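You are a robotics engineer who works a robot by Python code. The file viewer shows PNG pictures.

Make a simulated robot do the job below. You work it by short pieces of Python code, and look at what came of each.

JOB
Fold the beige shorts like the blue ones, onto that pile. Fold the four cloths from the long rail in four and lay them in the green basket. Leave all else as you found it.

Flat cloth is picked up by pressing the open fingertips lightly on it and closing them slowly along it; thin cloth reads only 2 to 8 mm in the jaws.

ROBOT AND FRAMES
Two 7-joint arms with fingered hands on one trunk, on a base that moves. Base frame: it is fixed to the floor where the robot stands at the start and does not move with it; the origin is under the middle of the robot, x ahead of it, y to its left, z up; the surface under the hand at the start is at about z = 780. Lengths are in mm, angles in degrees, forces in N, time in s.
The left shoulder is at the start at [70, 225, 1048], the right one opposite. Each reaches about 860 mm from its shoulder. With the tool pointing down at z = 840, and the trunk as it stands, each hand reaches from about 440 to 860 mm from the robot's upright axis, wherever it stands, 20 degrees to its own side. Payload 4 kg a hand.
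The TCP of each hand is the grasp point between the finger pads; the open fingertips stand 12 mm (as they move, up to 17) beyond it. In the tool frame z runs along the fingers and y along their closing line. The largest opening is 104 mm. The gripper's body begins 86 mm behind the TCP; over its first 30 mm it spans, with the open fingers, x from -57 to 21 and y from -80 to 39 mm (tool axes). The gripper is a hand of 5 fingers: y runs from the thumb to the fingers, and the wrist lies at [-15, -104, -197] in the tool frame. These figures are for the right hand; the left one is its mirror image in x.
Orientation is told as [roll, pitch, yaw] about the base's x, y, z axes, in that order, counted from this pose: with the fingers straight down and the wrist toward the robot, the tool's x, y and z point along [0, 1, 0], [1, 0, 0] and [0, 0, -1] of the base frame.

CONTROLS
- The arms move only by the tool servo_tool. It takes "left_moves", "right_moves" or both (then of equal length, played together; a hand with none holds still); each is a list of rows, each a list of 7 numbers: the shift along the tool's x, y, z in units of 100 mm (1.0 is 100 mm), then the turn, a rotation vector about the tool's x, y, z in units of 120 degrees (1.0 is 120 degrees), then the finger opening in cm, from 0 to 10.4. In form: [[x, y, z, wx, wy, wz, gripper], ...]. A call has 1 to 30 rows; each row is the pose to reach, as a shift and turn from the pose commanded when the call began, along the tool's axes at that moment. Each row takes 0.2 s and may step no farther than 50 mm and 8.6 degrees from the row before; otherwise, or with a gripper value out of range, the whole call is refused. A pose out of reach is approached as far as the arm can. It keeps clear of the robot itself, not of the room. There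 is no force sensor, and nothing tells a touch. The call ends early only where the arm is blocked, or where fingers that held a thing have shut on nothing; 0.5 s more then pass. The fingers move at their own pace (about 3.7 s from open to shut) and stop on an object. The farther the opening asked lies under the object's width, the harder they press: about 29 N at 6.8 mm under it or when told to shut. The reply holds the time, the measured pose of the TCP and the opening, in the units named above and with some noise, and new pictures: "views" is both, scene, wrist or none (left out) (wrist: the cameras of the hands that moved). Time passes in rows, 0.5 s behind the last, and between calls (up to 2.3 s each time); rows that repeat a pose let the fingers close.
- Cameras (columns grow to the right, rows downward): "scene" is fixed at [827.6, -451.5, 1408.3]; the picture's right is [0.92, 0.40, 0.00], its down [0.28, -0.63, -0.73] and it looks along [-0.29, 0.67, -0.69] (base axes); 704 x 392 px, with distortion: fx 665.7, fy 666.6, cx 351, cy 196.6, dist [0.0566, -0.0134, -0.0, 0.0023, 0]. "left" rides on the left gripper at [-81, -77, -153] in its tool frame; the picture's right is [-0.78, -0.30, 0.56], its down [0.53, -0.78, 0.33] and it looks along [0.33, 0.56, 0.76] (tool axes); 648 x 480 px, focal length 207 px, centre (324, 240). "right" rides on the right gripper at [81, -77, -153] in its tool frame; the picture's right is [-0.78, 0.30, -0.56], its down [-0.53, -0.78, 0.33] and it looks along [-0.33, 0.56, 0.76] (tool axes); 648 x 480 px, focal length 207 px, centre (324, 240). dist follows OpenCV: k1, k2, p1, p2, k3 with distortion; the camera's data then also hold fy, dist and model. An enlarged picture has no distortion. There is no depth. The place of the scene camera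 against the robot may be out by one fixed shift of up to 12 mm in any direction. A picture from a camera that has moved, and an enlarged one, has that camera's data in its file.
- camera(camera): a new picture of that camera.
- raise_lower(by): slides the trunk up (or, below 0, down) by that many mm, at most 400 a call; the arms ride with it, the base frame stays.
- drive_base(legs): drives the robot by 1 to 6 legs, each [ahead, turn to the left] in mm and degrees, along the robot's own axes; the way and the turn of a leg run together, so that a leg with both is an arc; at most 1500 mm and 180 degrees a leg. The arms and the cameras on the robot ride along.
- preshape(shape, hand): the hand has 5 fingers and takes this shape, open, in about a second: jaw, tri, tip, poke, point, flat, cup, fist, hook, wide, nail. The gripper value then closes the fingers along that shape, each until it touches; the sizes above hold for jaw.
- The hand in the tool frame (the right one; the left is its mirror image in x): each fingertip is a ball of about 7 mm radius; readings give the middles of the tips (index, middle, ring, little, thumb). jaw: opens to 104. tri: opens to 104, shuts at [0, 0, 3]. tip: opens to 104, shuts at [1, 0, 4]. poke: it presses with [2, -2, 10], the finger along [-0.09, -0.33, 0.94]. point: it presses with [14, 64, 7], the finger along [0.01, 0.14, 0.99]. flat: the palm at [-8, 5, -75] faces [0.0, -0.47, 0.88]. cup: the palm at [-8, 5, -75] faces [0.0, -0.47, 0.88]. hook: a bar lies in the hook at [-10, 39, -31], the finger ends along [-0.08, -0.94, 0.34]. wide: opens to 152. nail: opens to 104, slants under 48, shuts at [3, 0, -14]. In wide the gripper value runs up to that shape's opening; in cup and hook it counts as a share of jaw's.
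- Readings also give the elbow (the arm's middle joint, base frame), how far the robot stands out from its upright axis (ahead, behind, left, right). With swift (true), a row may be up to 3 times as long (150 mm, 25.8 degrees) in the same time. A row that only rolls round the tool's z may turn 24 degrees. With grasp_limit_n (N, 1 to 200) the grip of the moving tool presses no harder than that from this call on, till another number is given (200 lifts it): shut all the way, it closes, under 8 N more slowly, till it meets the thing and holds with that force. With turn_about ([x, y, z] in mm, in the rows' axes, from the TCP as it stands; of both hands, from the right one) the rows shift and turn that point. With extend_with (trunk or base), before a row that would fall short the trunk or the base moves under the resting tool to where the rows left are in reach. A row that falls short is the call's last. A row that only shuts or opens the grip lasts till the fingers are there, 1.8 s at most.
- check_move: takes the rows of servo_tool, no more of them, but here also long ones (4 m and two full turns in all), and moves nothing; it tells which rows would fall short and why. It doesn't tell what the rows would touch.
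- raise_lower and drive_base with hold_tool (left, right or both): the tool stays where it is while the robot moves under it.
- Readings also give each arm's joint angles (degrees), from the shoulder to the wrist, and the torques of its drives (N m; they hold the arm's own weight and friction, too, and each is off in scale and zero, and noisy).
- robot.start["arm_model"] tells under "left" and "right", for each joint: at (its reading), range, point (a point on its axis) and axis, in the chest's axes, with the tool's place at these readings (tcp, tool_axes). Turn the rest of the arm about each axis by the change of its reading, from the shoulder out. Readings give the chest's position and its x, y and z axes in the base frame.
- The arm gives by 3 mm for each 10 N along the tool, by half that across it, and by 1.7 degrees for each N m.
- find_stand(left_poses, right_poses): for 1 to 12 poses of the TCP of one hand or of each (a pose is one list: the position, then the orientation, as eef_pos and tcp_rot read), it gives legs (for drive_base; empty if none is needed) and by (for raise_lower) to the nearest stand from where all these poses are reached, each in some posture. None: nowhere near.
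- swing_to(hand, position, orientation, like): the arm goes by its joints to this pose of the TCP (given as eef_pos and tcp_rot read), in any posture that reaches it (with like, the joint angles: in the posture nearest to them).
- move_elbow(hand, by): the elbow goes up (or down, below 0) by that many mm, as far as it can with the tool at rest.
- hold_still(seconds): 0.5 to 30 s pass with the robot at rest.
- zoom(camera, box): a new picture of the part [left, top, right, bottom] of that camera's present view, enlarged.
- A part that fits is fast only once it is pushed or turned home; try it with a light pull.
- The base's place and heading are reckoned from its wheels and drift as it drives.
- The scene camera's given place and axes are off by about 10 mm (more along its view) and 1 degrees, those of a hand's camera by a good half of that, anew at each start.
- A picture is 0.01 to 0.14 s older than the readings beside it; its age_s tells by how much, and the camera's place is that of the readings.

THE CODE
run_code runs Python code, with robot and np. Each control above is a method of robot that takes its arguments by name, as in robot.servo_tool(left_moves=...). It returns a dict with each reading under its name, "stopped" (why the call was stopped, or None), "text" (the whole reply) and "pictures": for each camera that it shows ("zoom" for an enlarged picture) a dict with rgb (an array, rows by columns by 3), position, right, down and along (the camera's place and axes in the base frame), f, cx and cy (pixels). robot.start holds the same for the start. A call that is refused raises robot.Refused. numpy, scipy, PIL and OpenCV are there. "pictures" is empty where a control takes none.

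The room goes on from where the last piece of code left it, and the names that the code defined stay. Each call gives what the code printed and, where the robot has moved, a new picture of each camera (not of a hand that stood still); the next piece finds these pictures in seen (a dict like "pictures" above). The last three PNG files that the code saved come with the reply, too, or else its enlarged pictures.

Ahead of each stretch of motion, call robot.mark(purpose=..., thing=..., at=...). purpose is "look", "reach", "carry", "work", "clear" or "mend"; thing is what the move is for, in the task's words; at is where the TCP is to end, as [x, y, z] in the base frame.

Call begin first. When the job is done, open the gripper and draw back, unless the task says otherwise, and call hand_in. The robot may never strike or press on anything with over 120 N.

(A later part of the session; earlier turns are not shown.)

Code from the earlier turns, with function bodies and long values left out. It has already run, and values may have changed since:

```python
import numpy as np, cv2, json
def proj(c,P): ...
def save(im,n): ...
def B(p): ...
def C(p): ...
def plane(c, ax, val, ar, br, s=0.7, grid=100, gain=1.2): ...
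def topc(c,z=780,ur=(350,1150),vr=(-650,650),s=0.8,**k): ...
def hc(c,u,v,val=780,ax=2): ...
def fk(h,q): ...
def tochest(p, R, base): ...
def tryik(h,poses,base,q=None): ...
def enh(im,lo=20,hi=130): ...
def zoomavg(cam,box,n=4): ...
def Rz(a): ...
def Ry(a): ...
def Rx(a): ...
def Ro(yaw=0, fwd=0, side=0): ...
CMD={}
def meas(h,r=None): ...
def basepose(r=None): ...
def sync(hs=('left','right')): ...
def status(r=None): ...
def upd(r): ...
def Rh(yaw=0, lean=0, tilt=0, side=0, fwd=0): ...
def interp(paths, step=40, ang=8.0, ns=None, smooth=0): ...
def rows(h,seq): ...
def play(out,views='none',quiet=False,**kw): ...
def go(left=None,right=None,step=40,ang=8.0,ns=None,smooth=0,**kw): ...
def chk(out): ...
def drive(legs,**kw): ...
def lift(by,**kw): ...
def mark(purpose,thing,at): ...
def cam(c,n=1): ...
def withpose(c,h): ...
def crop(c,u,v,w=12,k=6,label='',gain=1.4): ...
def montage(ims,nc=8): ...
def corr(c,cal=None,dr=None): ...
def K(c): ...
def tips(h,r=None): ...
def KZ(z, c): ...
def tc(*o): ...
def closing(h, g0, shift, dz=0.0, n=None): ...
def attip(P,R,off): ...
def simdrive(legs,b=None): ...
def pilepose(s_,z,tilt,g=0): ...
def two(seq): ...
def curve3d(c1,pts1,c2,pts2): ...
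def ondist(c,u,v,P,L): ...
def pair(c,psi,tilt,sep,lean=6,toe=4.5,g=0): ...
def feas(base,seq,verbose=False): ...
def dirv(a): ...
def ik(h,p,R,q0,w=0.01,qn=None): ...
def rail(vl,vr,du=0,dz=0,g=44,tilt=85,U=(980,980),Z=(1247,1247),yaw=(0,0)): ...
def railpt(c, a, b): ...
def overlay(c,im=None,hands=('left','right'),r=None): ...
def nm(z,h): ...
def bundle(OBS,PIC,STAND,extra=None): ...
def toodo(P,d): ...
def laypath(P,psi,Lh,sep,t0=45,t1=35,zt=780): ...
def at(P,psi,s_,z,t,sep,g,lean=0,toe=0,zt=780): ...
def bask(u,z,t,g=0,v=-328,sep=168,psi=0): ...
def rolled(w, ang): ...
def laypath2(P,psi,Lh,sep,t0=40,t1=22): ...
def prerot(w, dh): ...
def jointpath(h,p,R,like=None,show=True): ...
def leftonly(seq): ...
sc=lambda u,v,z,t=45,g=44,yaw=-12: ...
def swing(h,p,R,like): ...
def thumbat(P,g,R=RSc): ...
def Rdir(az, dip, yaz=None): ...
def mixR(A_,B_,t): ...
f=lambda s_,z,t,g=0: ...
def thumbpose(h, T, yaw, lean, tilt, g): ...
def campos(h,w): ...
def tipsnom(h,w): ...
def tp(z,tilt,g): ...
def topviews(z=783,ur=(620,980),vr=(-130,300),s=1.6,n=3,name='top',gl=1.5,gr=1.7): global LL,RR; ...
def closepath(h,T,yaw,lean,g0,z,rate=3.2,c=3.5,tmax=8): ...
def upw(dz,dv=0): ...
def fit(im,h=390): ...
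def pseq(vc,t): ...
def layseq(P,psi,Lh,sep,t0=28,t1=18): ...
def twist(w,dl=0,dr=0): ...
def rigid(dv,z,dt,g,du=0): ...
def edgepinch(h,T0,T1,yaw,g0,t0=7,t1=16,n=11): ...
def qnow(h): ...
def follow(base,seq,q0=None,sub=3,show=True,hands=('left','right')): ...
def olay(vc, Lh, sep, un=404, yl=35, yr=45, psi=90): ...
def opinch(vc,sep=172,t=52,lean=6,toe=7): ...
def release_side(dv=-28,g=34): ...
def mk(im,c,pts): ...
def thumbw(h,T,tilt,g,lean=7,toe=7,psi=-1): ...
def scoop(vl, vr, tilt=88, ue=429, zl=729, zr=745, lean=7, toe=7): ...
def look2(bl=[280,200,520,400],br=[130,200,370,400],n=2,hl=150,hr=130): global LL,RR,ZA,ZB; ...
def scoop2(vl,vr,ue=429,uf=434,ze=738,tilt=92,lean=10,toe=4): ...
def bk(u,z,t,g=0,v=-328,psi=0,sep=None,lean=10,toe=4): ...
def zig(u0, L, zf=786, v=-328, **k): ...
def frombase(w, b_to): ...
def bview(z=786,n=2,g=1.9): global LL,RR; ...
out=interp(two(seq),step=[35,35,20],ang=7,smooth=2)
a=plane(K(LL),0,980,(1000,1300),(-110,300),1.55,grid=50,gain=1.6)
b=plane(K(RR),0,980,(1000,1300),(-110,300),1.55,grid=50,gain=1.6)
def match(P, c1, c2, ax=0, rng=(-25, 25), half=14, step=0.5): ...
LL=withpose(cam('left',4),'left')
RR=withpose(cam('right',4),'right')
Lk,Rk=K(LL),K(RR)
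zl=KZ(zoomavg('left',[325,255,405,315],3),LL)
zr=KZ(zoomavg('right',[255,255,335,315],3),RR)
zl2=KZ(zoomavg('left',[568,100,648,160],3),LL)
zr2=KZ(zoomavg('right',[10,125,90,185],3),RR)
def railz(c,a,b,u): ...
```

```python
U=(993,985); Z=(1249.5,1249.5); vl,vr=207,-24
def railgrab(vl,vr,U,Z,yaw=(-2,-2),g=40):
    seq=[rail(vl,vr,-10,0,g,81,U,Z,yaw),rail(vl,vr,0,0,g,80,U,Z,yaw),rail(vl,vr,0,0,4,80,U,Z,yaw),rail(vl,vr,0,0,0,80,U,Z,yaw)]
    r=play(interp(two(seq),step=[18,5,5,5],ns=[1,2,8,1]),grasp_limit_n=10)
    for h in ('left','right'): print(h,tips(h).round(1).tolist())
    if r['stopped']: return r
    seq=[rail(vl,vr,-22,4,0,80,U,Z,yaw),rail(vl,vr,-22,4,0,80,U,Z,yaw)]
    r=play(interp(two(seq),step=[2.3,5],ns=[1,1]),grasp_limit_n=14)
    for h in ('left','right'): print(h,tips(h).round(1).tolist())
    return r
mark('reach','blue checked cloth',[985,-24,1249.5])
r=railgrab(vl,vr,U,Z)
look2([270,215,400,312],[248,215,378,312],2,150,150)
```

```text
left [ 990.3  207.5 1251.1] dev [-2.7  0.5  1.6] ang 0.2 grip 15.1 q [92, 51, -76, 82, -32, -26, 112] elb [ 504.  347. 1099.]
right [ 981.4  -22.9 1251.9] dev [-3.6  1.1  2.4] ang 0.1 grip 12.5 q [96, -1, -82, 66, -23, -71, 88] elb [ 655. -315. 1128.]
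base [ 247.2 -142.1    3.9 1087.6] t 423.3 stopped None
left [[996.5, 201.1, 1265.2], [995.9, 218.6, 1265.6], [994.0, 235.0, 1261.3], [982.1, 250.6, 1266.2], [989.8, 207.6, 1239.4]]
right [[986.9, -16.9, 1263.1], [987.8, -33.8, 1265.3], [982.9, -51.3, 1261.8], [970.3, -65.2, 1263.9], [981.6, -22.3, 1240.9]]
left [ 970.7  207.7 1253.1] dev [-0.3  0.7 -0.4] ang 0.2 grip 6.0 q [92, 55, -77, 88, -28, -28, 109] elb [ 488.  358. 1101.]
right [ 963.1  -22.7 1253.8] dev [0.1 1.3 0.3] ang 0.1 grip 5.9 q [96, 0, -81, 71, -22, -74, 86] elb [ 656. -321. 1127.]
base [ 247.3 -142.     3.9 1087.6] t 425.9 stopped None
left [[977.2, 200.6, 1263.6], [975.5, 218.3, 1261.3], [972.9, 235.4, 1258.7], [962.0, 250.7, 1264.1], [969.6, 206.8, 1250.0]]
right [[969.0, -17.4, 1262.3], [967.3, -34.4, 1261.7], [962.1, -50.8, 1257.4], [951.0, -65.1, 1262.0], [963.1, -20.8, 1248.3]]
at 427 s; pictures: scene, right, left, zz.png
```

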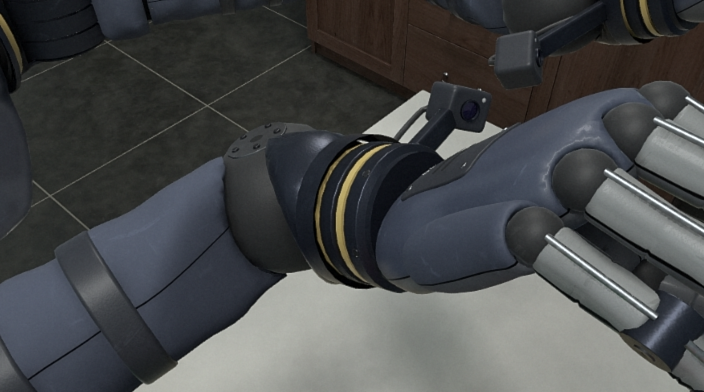

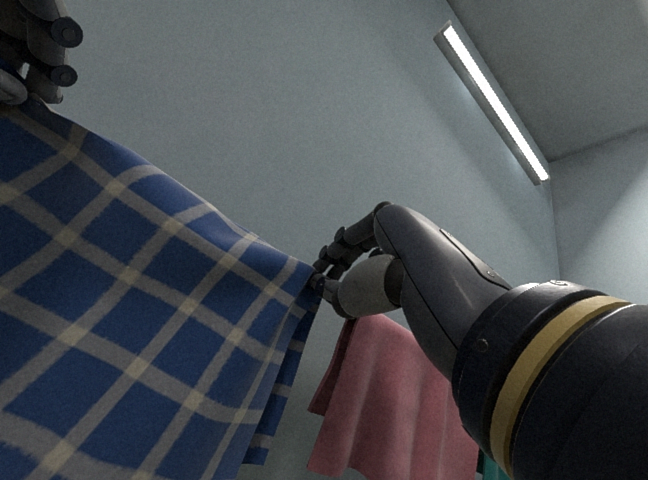

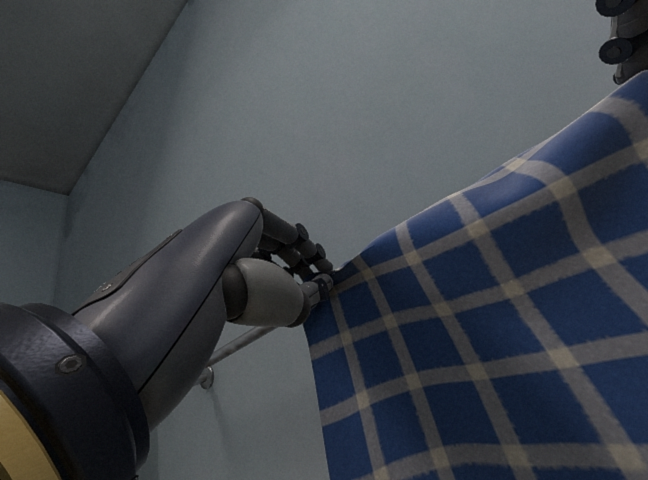

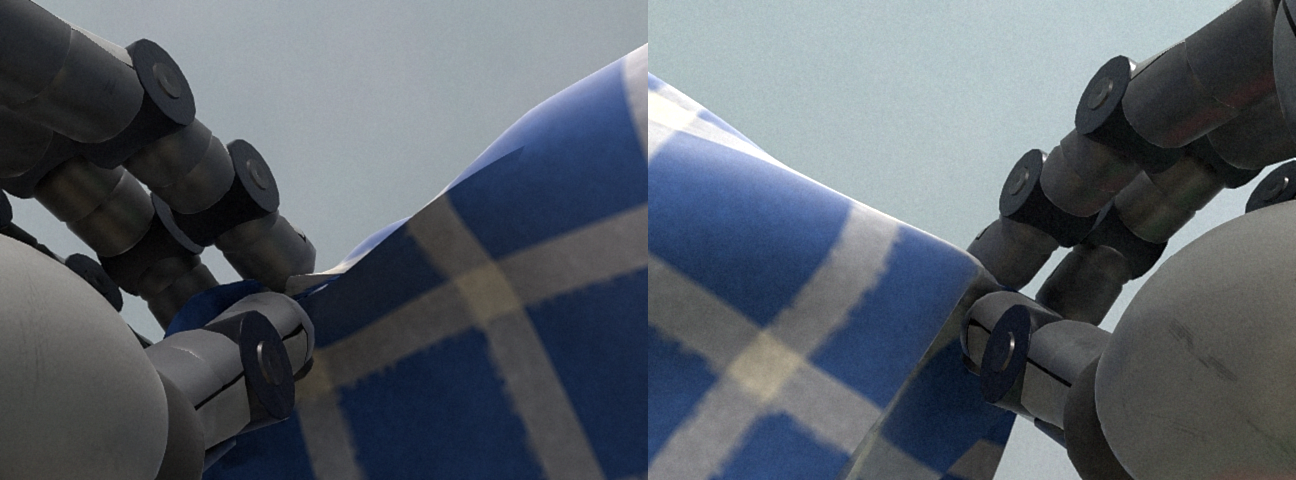

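```python
za=zoomavg('right',[290,245,360,300],5); zb=zoomavg('left',[570,20,648,110],5); zc=zoomavg('right',[0,50,90,130],5); zd=zoomavg('right',[210,230,360,480],3)
save(np.vstack([np.hstack([enh(zb['rgb'],0,90),enh(za['rgb'],0,90)]),np.hstack([enh(zc['rgb'],0,90),enh(zd['rgb'],0,110)])]),'zz')
```

```text
at 427 s; pictures: zz.png
```

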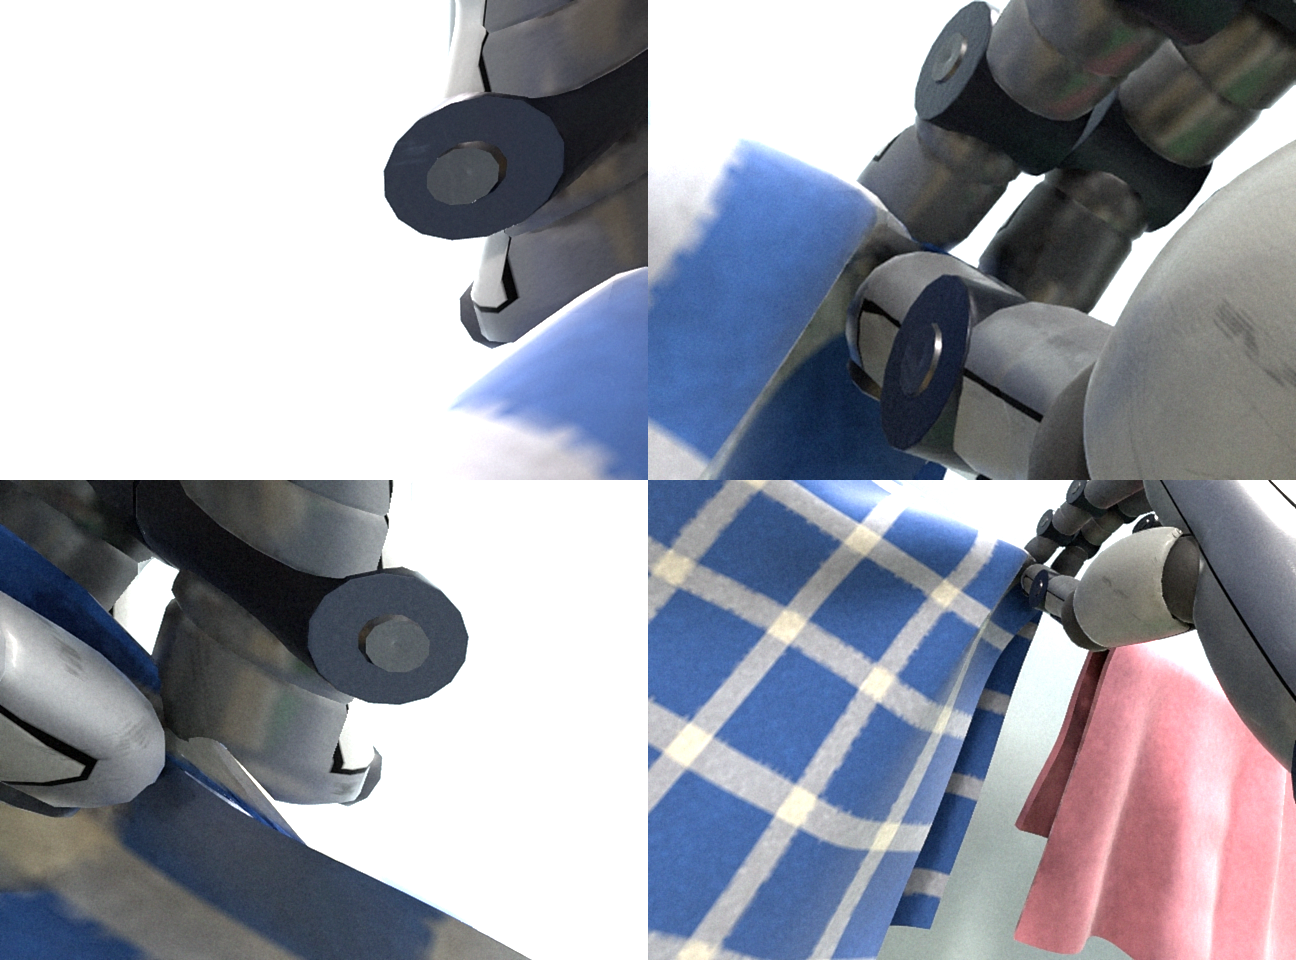

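```python
LL=withpose(cam('left',4),'left'); RR=withpose(cam('right',4),'right'); Lk,Rk=K(LL),K(RR)
for z in (1245,1220): print(z,[(v,match(np.array([970,v,z]),Lk,Rk,half=12)) for v in (165,123,88,52,20,5)])
a=plane(Lk,0,968,(1150,1300),(-80,260),1.9,grid=50,gain=1.8); b=plane(Rk,0,968,(1150,1300),(-80,260),1.9,grid=50,gain=1.8)
save(np.hstack([a,b]),'top')
```

```text
1245 [(165, (np.float64(970.0), np.float64(0.9))), (123, (np.float64(965.0), np.float64(0.98))), (88, (np.float64(961.5), np.float64(0.84))), (52, (np.float64(956.5), np.float64(0.83))), (20, (np.float64(956.5), np.float64(0.96))), (5, (np.float64(957.5), np.float64(0.85)))]
1220 [(165, (np.float64(985.0), np.float64(0.95))), (123, (np.float64(969.5), np.float64(0.97))), (88, (np.float64(958.0), np.float64(0.97))), (52, (np.float64(953.0), np.float64(0.94))), (20, (np.float64(990.5), np.float64(0.34))), (5, (np.float64(994.0), np.float64(0.53)))]
at 427 s; pictures: top.png
```

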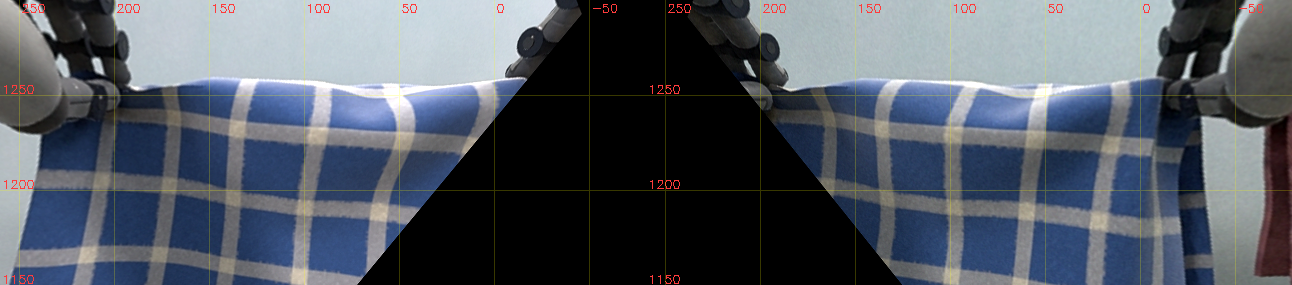

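```python
mark('carry','blue checked cloth',[780,-24,1370])
yw=(-2,-2)
seq=[rail(vl,vr,-55,16,0,78,U,Z,yw)]
r=play(interp(two(seq),step=7),grasp_limit_n=16)
for h in ('left','right'): print(h,tips(h).round(1).tolist())
look2([270,215,400,312],[248,215,378,312],2,150,130)
```

```text
left [ 937.9  207.9 1265.2] dev [-0.1  0.9 -0.3] ang 0.2 grip 5.0 q [98, 60, -80, 95, -16, -30, 101] elb [ 463.  373. 1116.]
right [ 930.3  -23.7 1265.1] dev [ 0.3  0.3 -0.4] ang 0.2 grip 4.8 q [98, 2, -80, 79, -18, -80, 82] elb [ 656. -330. 1138.]
base [ 247.3 -142.     3.9 1087.5] t 428.8 stopped None
left [[943.3, 200.9, 1275.7], [942.9, 218.4, 1273.3], [939.7, 236.1, 1269.8], [929.0, 251.3, 1274.2], [938.5, 206.7, 1262.9]]
right [[937.2, -17.1, 1274.1], [934.7, -35.3, 1272.9], [929.3, -51.8, 1268.8], [918.4, -66.0, 1273.7], [930.1, -21.8, 1259.6]]
at 429 s; pictures: scene, right, left, zz.png
```

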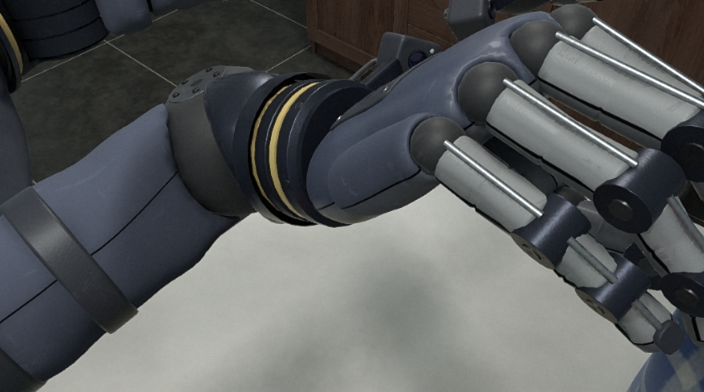

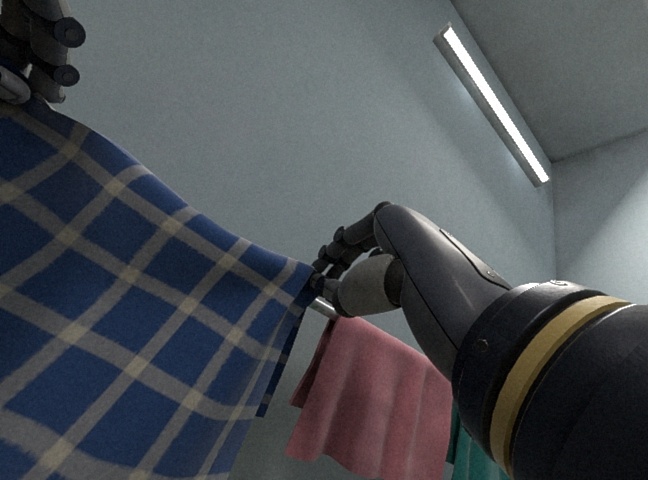

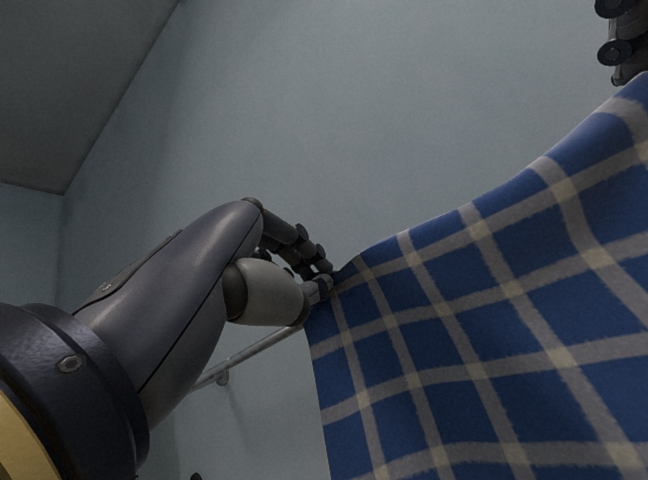

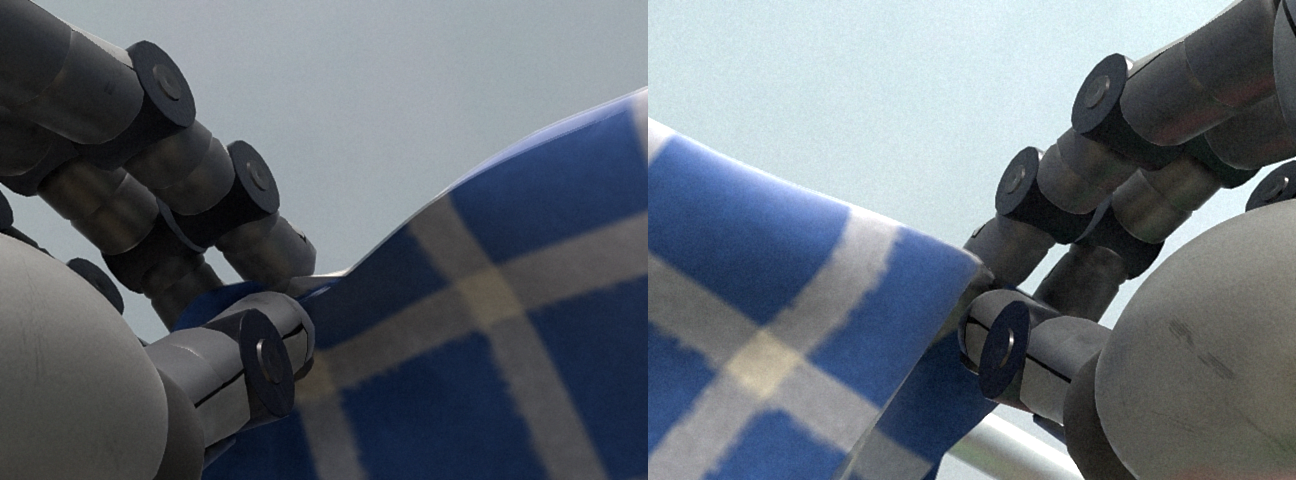

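```python
seq=[rail(vl,vr,-150,95,0,68,U,Z,yw),rail(vl,vr,-205,125,0,60,U,Z,yw),rail(vl,vr,-235,85,0,52,U,Z,yw)]
out=interp(two(seq),step=[16,14,16],smooth=1); chk(out)
r=play(out)
```

```text
17 rows; every row is in reach
left fingertips at the last pose, as now bent (base frame): [[793.0, -38.0, 1342.0], [796.0, -21.0, 1340.0], [797.0, -3.0, 1338.0], [794.0, 13.0, 1347.0], [784.0, -30.0, 1332.0]]
right fingertips at the last pose, as now bent (base frame): [[720.0, -243.0, 1340.0], [712.0, -260.0, 1340.0], [701.0, -274.0, 1338.0], [689.0, -285.0, 1347.0], [707.0, -244.0, 1330.0]]
left [ 756.7  207.4 1334. ] dev [-1.3  0.4 -0.5] ang 0.3 grip 5.0 q [143, 72, -94, 111, 67, -55, 45] elb [ 355.  397. 1186.]
right [ 749.6  -23.3 1334.6] dev [-0.4  0.7  0.1] ang 0.2 grip 4.7 q [126, 0, -72, 90, 34, -107, 76] elb [ 592. -323. 1287.]
base [ 247.3 -142.     3.9 1088.5] t 434.8 stopped None
at 435 s; pictures: scene, right, left
```

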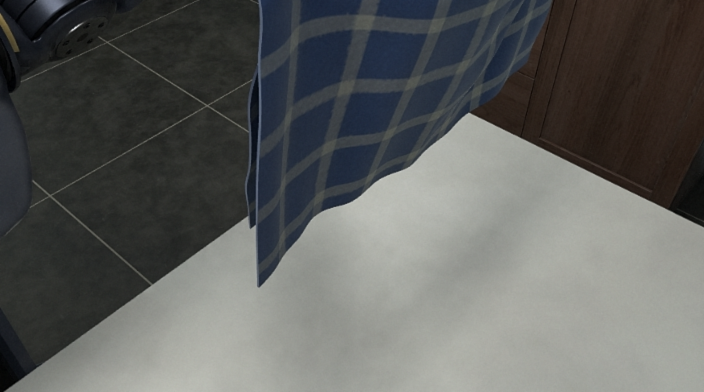

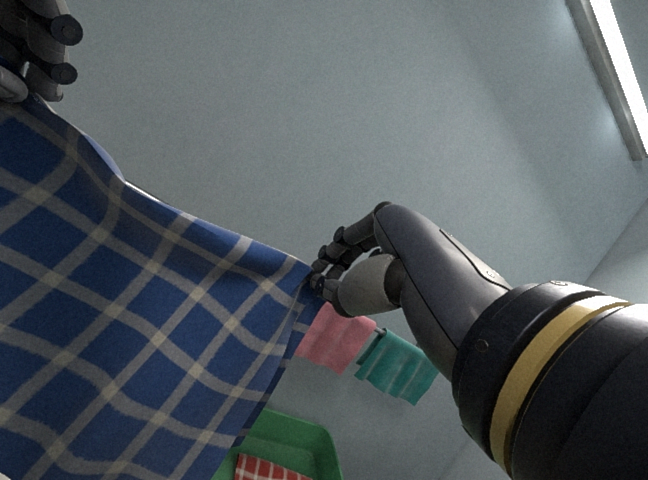

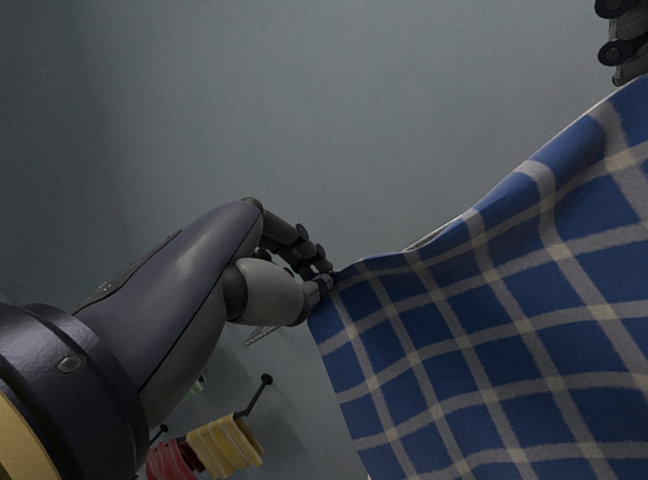

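```python
S=K(withpose(cam('scene',1),None)); print(C(S['position']).round(0))
zc=zoomavg('scene',[200,0,600,310],1); ZC=corr(nm(zc,'scene')); save(enh(zc['rgb'],0,150),'zc')
for px in [(260,287),(251,226)]: print([hc(S,*px,v,1).tolist() for v in (-45,-30)],[hc(S,*px,u,0).tolist() for u in (750,765)])
save(enh(S['rgb'],0,150),'s')
```

```text
[ 925. -180. 1412.]
[[742.5, -45.0, 1125.6], [722.2, -30.0, 1093.8]] [[750.0, -50.6, 1137.4], [765.0, -61.6, 1160.9]]
[[742.4, -45.0, 1173.6], [722.1, -30.0, 1147.1]] [[750.0, -50.6, 1183.5], [765.0, -61.7, 1203.1]]
at 437 s; pictures: zc.png, s.png
```

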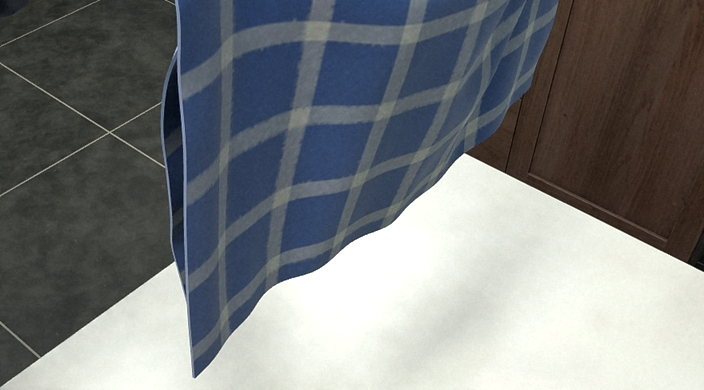

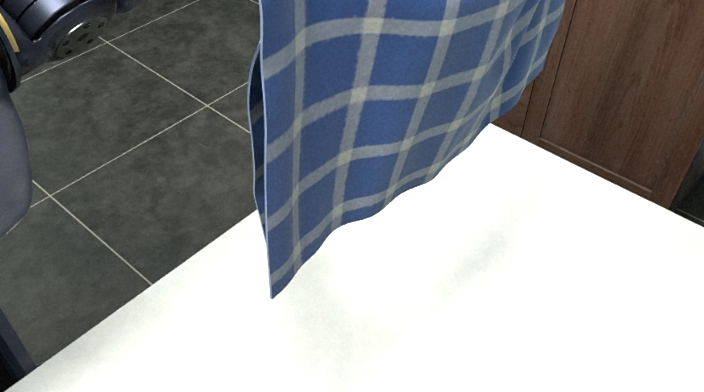

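```python
legs=[[-110,-18],[-211,17]]; simdrive(legs)
mark('carry','blue checked cloth',[650,130,1014])
r=drive(legs)
LL=withpose(cam('left',1),'left'); RR=withpose(cam('right',1),'right'); S=K(withpose(cam('scene',1),None))
```

```text
138 -132 -14.1
-71 -112 2.9
left [ 446.6  233.5 1334.1] dev [0. 0. 0.] ang 0.0 grip 5.0 q [142, 71, -94, 110, 67, -55, 44] elb [  47.  429. 1186.]
right [ 436.5    3.1 1334.1] dev [0. 0. 0.] ang 0.0 grip 4.6 q [126, 0, -72, 90, 34, -107, 75] elb [ 275. -294. 1286.]
base [ -70.4 -110.4    3.3 1088.4] t 440.7 stopped None
at 441 s; pictures: scene, right, left
```

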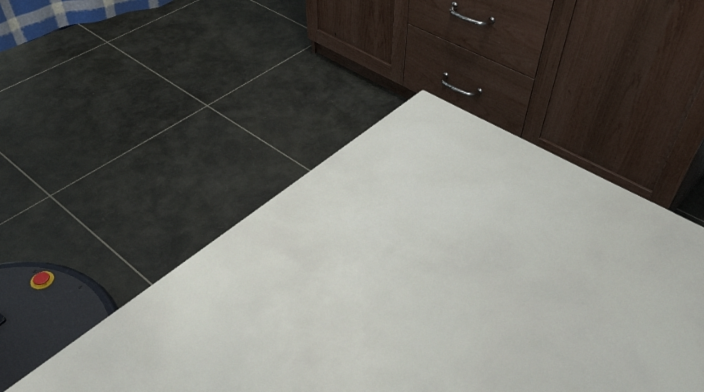

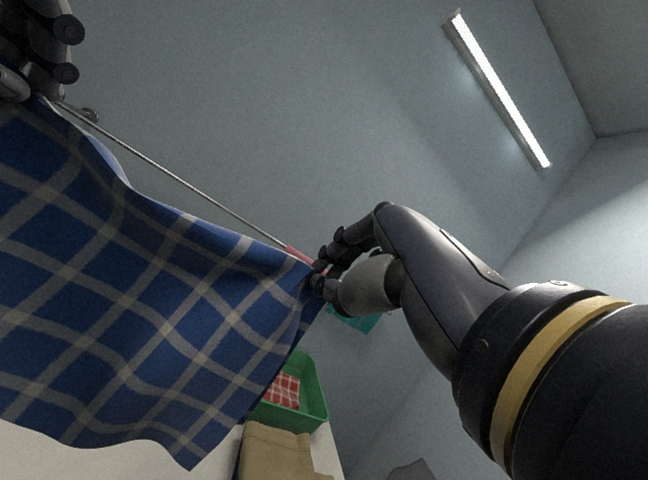

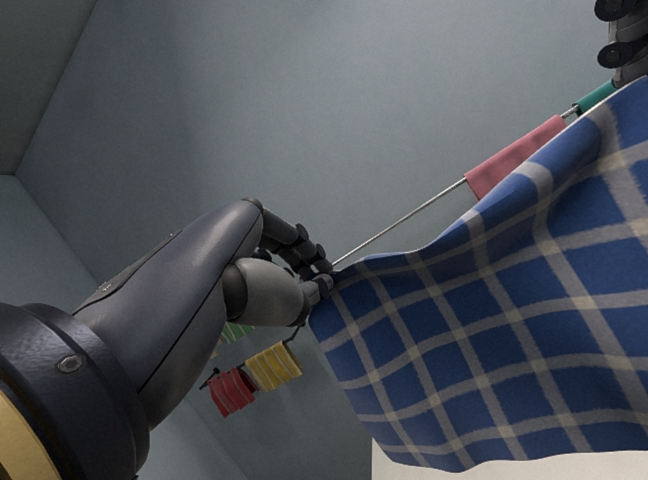

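```python
def swinground(pl0,sep0,sep1,hi,t0=52,y0=-2,n=4):
    o=[]; pl1=np.array(hi[0][0]); 
    for k in range(1,n):
        a=k/n; pl=np.array(pl0)*(1-a)+pl1*a+[22*np.sin(np.pi*a),0,0]; ang=(y0-90)*(1-a)+(88.5-90)*a; t=t0*(1-a)+22*a; s=sep0*(1-a)+sep1*a
        o.append(((pl,Rz(y0*(1-a)+38*a)@Ry(-t)@Rh(0,0),0),(pl+dirv(ang)*s,Rz(y0*(1-a)+45*a)@Ry(-t)@Rh(0,0),0)))
    return o+[hi]
vc=22; ls=olay(vc,215,238,un=416,yl=38,yr=45,psi=88.5)
hi=tuple((p+[0,0,22],R,g) for p,R,g in ls[0])
seq=swinground(CMD['left'][0],231,238,hi)
out=interp(two(seq),step=26,ang=5,smooth=2); chk(out)
print(min(np.linalg.norm(campos('left',a)-campos('right',b)) for a,b in zip(out['left'],out['right'])),[round(np.linalg.norm(a[0]-b[0])) for a,b in zip(out['left'],out['right'])])
```

```text
18 rows; every row is in reach
left fingertips at the last pose, as now bent (base frame): [[450.0, 3.0, 1025.0], [441.0, 18.0, 1025.0], [431.0, 32.0, 1026.0], [423.0, 45.0, 1038.0], [435.0, 3.0, 1023.0]]
right fingertips at the last pose, as now bent (base frame): [[668.0, -62.0, 1025.0], [675.0, -79.0, 1025.0], [677.0, -97.0, 1026.0], [682.0, -111.0, 1038.0], [657.0, -73.0, 1022.0]]
67.85418189220239 [228, 227, 227, 229, 230, 230, 229, 229, 231, 231, 231, 231, 232, 233, 233, 233, 234, 238]
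at 444 s; pictures: scene
```

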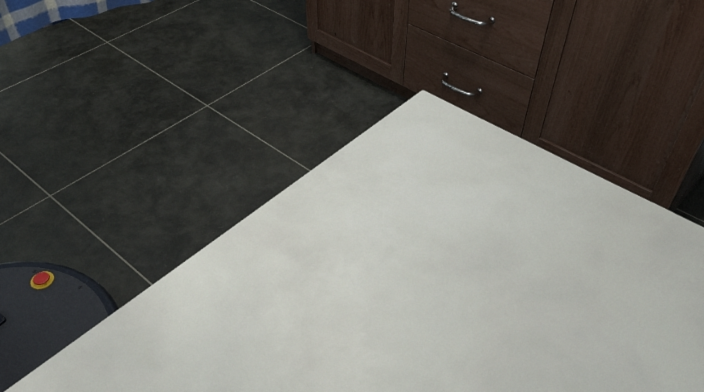

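```python
r=play(out)
topviews(z=780,ur=(330,800),vr=(-200,330),s=1.2,n=1)
S=K(withpose(cam('scene',1),None))
zc=zoomavg('scene',[160,110,400,350],1); ZC=corr(nm(zc,'scene')); zb=zoomavg('left',[320,170,500,400],1); ZB=KZ(zb,LL)
save(np.hstack([fit(enh(zc['rgb'],0,170),480),enh(zb['rgb'],0,150)]),'zz')
```

```text
left [ 415.3  134.2 1024.5] dev [-0.7 -0.3  0.5] ang 0.0 grip 5.0 q [125, 41, -111, 130, 60, -104, 116] elb [ 192.  335. 1232.]
right [ 653.1  128.4 1024.5] dev [-0.8  0.1  0.5] ang 0.1 grip 4.6 q [96, -14, -80, 29, 83, -40, 3] elb [ 319. -213. 1122.]
base [ -70.4 -110.4    3.3 1087.9] t 448.1 stopped None
at 449 s; pictures: scene, right, left, top.png, zz.png
```

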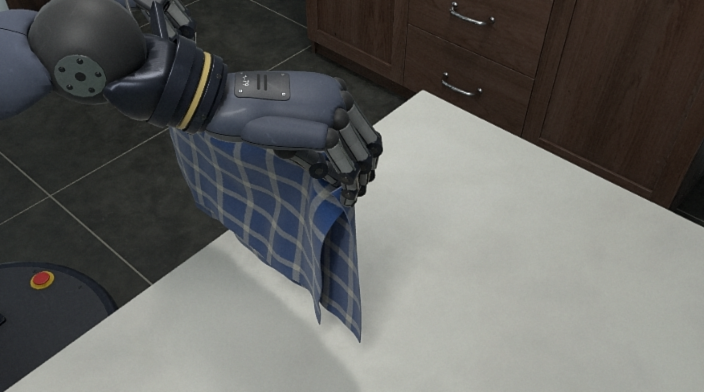

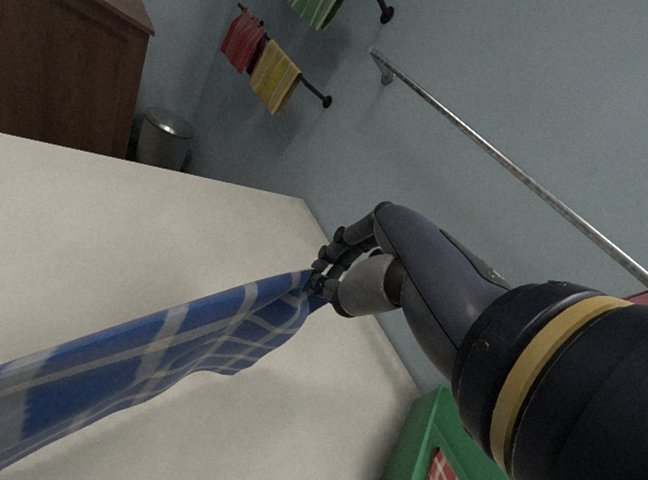

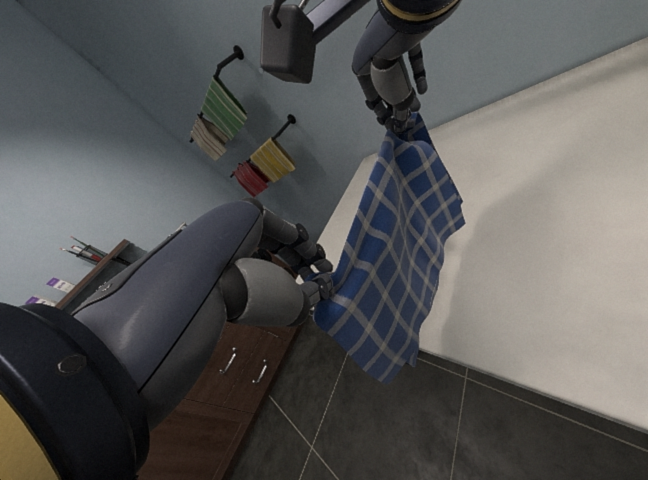

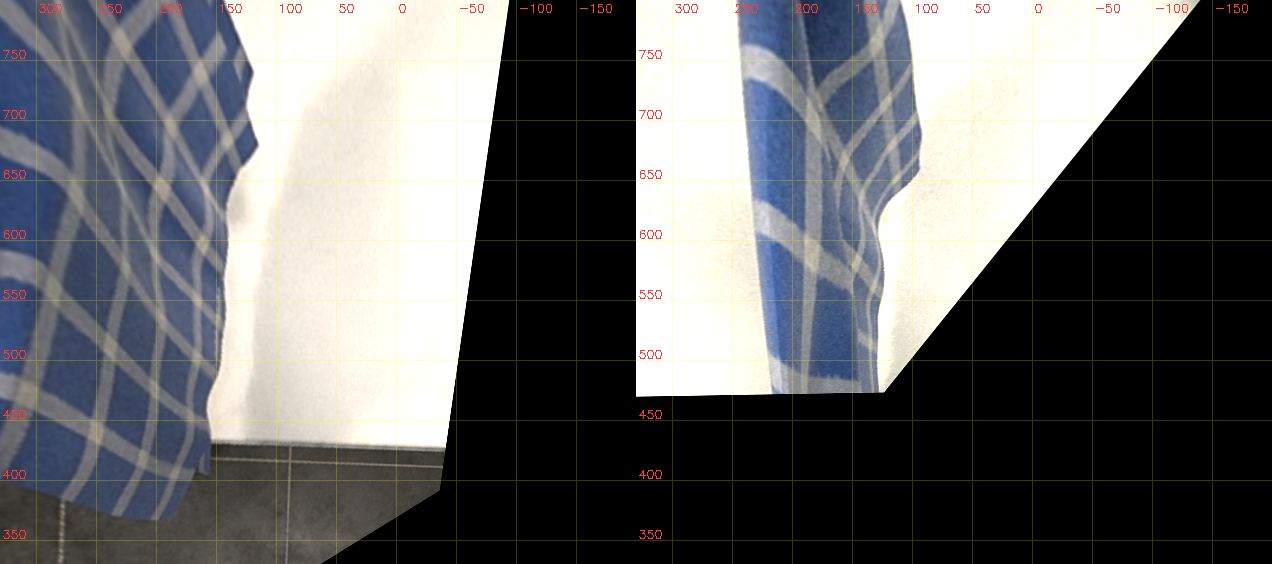

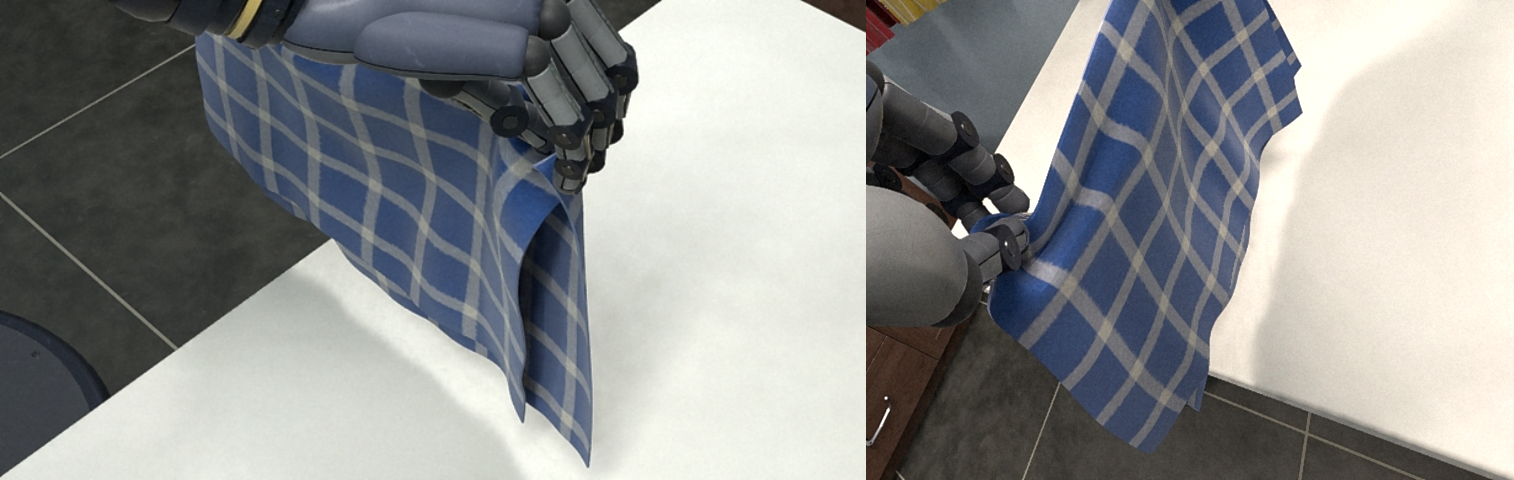

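```python
def shifted(c,d): c=dict(c); c['position']=np.array(c['position'])+B(np.array(d,float)); return c
LL=withpose(cam('left',1),'left')
zc=zoomavg('scene',[160,110,400,350],1); ZC=corr(nm(zc,'scene')); zb=zoomavg('left',[330,170,500,400],1); ZB=KZ(zb,LL)
S=K(withpose(cam('scene',1),None))
im=enh(zc['rgb'],0,170)
for t in tips('right'):
    u,v=proj(shifted(ZC,[9,-4,0]),B(t)); cv2.circle(im,(int(u),int(v)),3,(0,255,0),-1)
save(im,'zc'); save(enh(zb['rgb'],0,150),'zb')
print(hc(S,422,91),hc(S,150,287))
```

```text
[427.  562.6 780. ] [424.7  32.  780. ]
at 450 s; pictures: zc.png, zb.png
```

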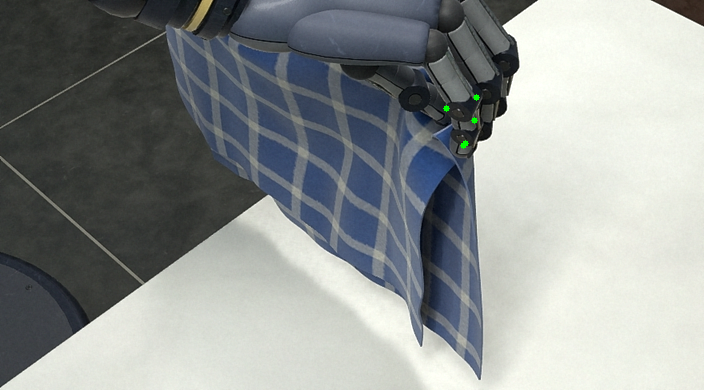

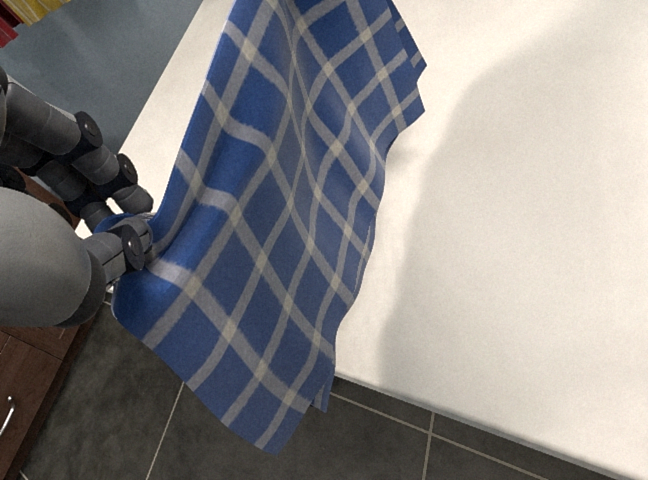

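```python
Zc=shifted(ZC,[9,-4,0])
print('lower far',tc((Zc,421,346),(ZB,424,111)),'top far',tc((Zc,480,379),(ZB,426,66)),'lower near',tc((Zc,213,163),(ZB,275,454)),'top near',tc((Zc,272,197),(ZB,325,411)),hc(ZB,325,411,815))
print('table edge',hc(ZB,440,403,780),hc(ZB,600,461,780))
```

```text
lower far ([642.0, 105.0, 822.0], [0.5, 0.5]) top far ([689.0, 108.0, 827.0], [1.3, 1.3]) lower near ([366.0, 162.0, 778.0], [15.4, 15.4]) top near ([409.0, 169.0, 744.0], [1.5, 1.5]) [401.6 136.  815. ]
table edge [434.5  84.8 780. ] [431.3  16.4 780. ]
at 450 s; pictures: none, as the robot has not moved
```

```python
def olay2(vc,Lh,Lp,sep,un,du0=0,yl=38,yr=45,psi=88.5):
    # Lp: length hanging under the pinches; du0: how much further in the near hand starts
    h=Lh/2; o=[]
    for s_,z,t in [(h+14,Lp+14,22),(h+8,Lp-3,22),(h-28,Lp-14,22),(0,0.53*Lh,20),(-h+29,46,18),(-h+9,20,16)]:
        pl=np.array([un+du0*min(1,(s_+h-9)/(Lh-9)),vc+s_,780+z]); pr=pl+dirv(psi-90)*sep
        o.append(((pl,Rz(yl)@Ry(-t)@Rh(0,0),0),(pr,Rz(yr)@Ry(-t)@Rh(0,0),0)))
    return o
ls=olay2(15,213,202,238,410,24,psi=82.5)
print([(w[0][0].round(0).tolist(),w[1][0].round(0).tolist()) for w in ls])
out=interp(two(ls),step=[12,8,10,18,18,10],ang=5); chk(out)
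```

```text
[([434.0, 136.0, 996.0], [670.0, 104.0, 996.0]), ([434.0, 130.0, 979.0], [670.0, 98.0, 979.0]), ([431.0, 94.0, 968.0], [667.0, 62.0, 968.0]), ([421.0, 15.0, 893.0], [657.0, -16.0, 893.0]), ([412.0, -62.0, 826.0], [648.0, -94.0, 826.0]), ([410.0, -82.0, 800.0], [646.0, -114.0, 800.0])]
28 rows; every row is in reach
left fingertips at the last pose, as now bent (base frame): [[380.0, -202.0, 800.0], [371.0, -188.0, 800.0], [360.0, -173.0, 802.0], [354.0, -160.0, 814.0], [364.0, -203.0, 799.0]]
right fingertips at the last pose, as now bent (base frame): [[588.0, -290.0, 799.0], [595.0, -307.0, 800.0], [597.0, -325.0, 801.0], [604.0, -339.0, 814.0], [577.0, -302.0, 798.0]]
at 450 s; pictures: scene
```

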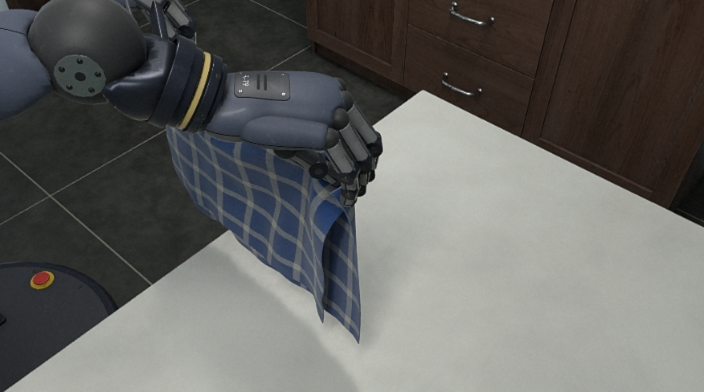

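```python
ls=olay2(50,213,202,238,410,22,yr=38,psi=83)
out=interp(two(ls),step=[12,8,10,18,18,10],ang=5); chk(out)
q=follow(basepose(),[ls[0],ls[-1]])
```

```text
29 rows; right hand would fall short: row 5, 6 (row 5: the arm would meet the robot's body; short by 5.0 mm and 1.0 degrees; another posture of the arm reaches the last pose; with extend_with the robot looks for a place from which the rows are in reach)
left fingertips at the last pose, as now bent (base frame): [[390.0, -169.0, 800.0], [381.0, -154.0, 800.0], [371.0, -140.0, 802.0], [364.0, -126.0, 814.0], [375.0, -169.0, 799.0]]
right fingertips at the last pose, as now bent (base frame): [[601.0, -256.0, 799.0], [606.0, -273.0, 800.0], [606.0, -291.0, 801.0], [610.0, -306.0, 814.0], [588.0, -266.0, 798.0]]
l [432, 170, 996] e0 m14/j4 [130, 44, -124, 130, 55, -95, 116] elb [171, 348, 1238]
l [410, -48, 800] e0 m18/j6 [103, -1, -125, 109, 60, -97, 149] elb [311, 115, 1148]
r [668, 141, 996] e2 m-5/j4 [95, -22, -90, 17, 86, -35, 8] elb [301, -172, 1115]
r [646, -77, 800] e0 m43/j2 [80, 20, -97, 67, 62, -27, 30] elb [329, -406, 1033]
at 450 s; pictures: scene
```

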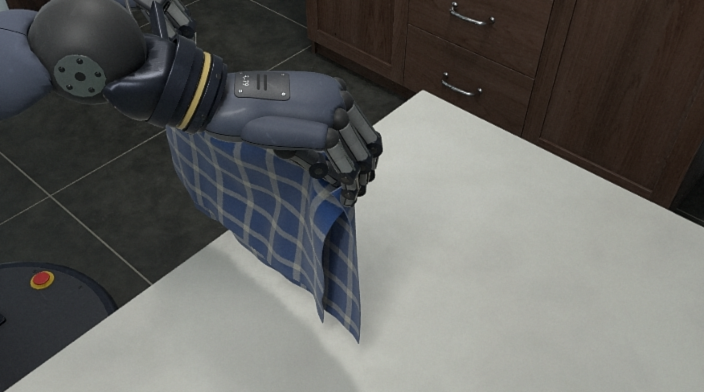

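```python
ls=olay2(38,213,202,238,410,21,yr=45,psi=83)
out=interp(two(ls),step=[12,8,10,18,18,10],ang=5)
r0=robot.check_move(**{h+'_moves':rows(h,out[h]) for h in out}); print(r0['text'][:300])
if 'every row' in r0['text']:
    mark('work','blue checked cloth',ls[-1][1][0])
    r=play(out)
    topviews(z=783,ur=(330,720),vr=(-170,230),s=1.5,n=2)
    S=K(withpose(cam('scene',2),None)); save(topc(shifted(S,[9,-4,0]),783,(330,720),(-120,230),1.8,grid=50,gain=1.4),'s')
```

```text
every row is in reach
left fingertips at the last pose, as now bent (base frame): [[387.0, -180.0, 800.0], [378.0, -166.0, 800.0], [367.0, -151.0, 802.0], [361.0, -138.0, 814.0], [371.0, -181.0, 799.0]]
right fingertips at the last pose, as now bent (base frame): [[596.0, -266.0, 799.0], [603.0, -28
left [409.9 -59.7 800.1] dev [-0.1 -0.2  0.1] ang 0.3 grip 5.0 q [94, 1, -118, 107, 54, -105, 144] elb [ 317.  128. 1108.]
right [645.2 -88.7 800.5] dev [-1.1 -0.2  0.5] ang 0.1 grip 4.6 q [76, 22, -89, 64, 77, -28, 4] elb [ 321. -417. 1015.]
base [ -70.4 -110.4    3.3 1090.9] t 456.4 stopped None
at 457 s; pictures: scene, right, left, top.png, s.png
```

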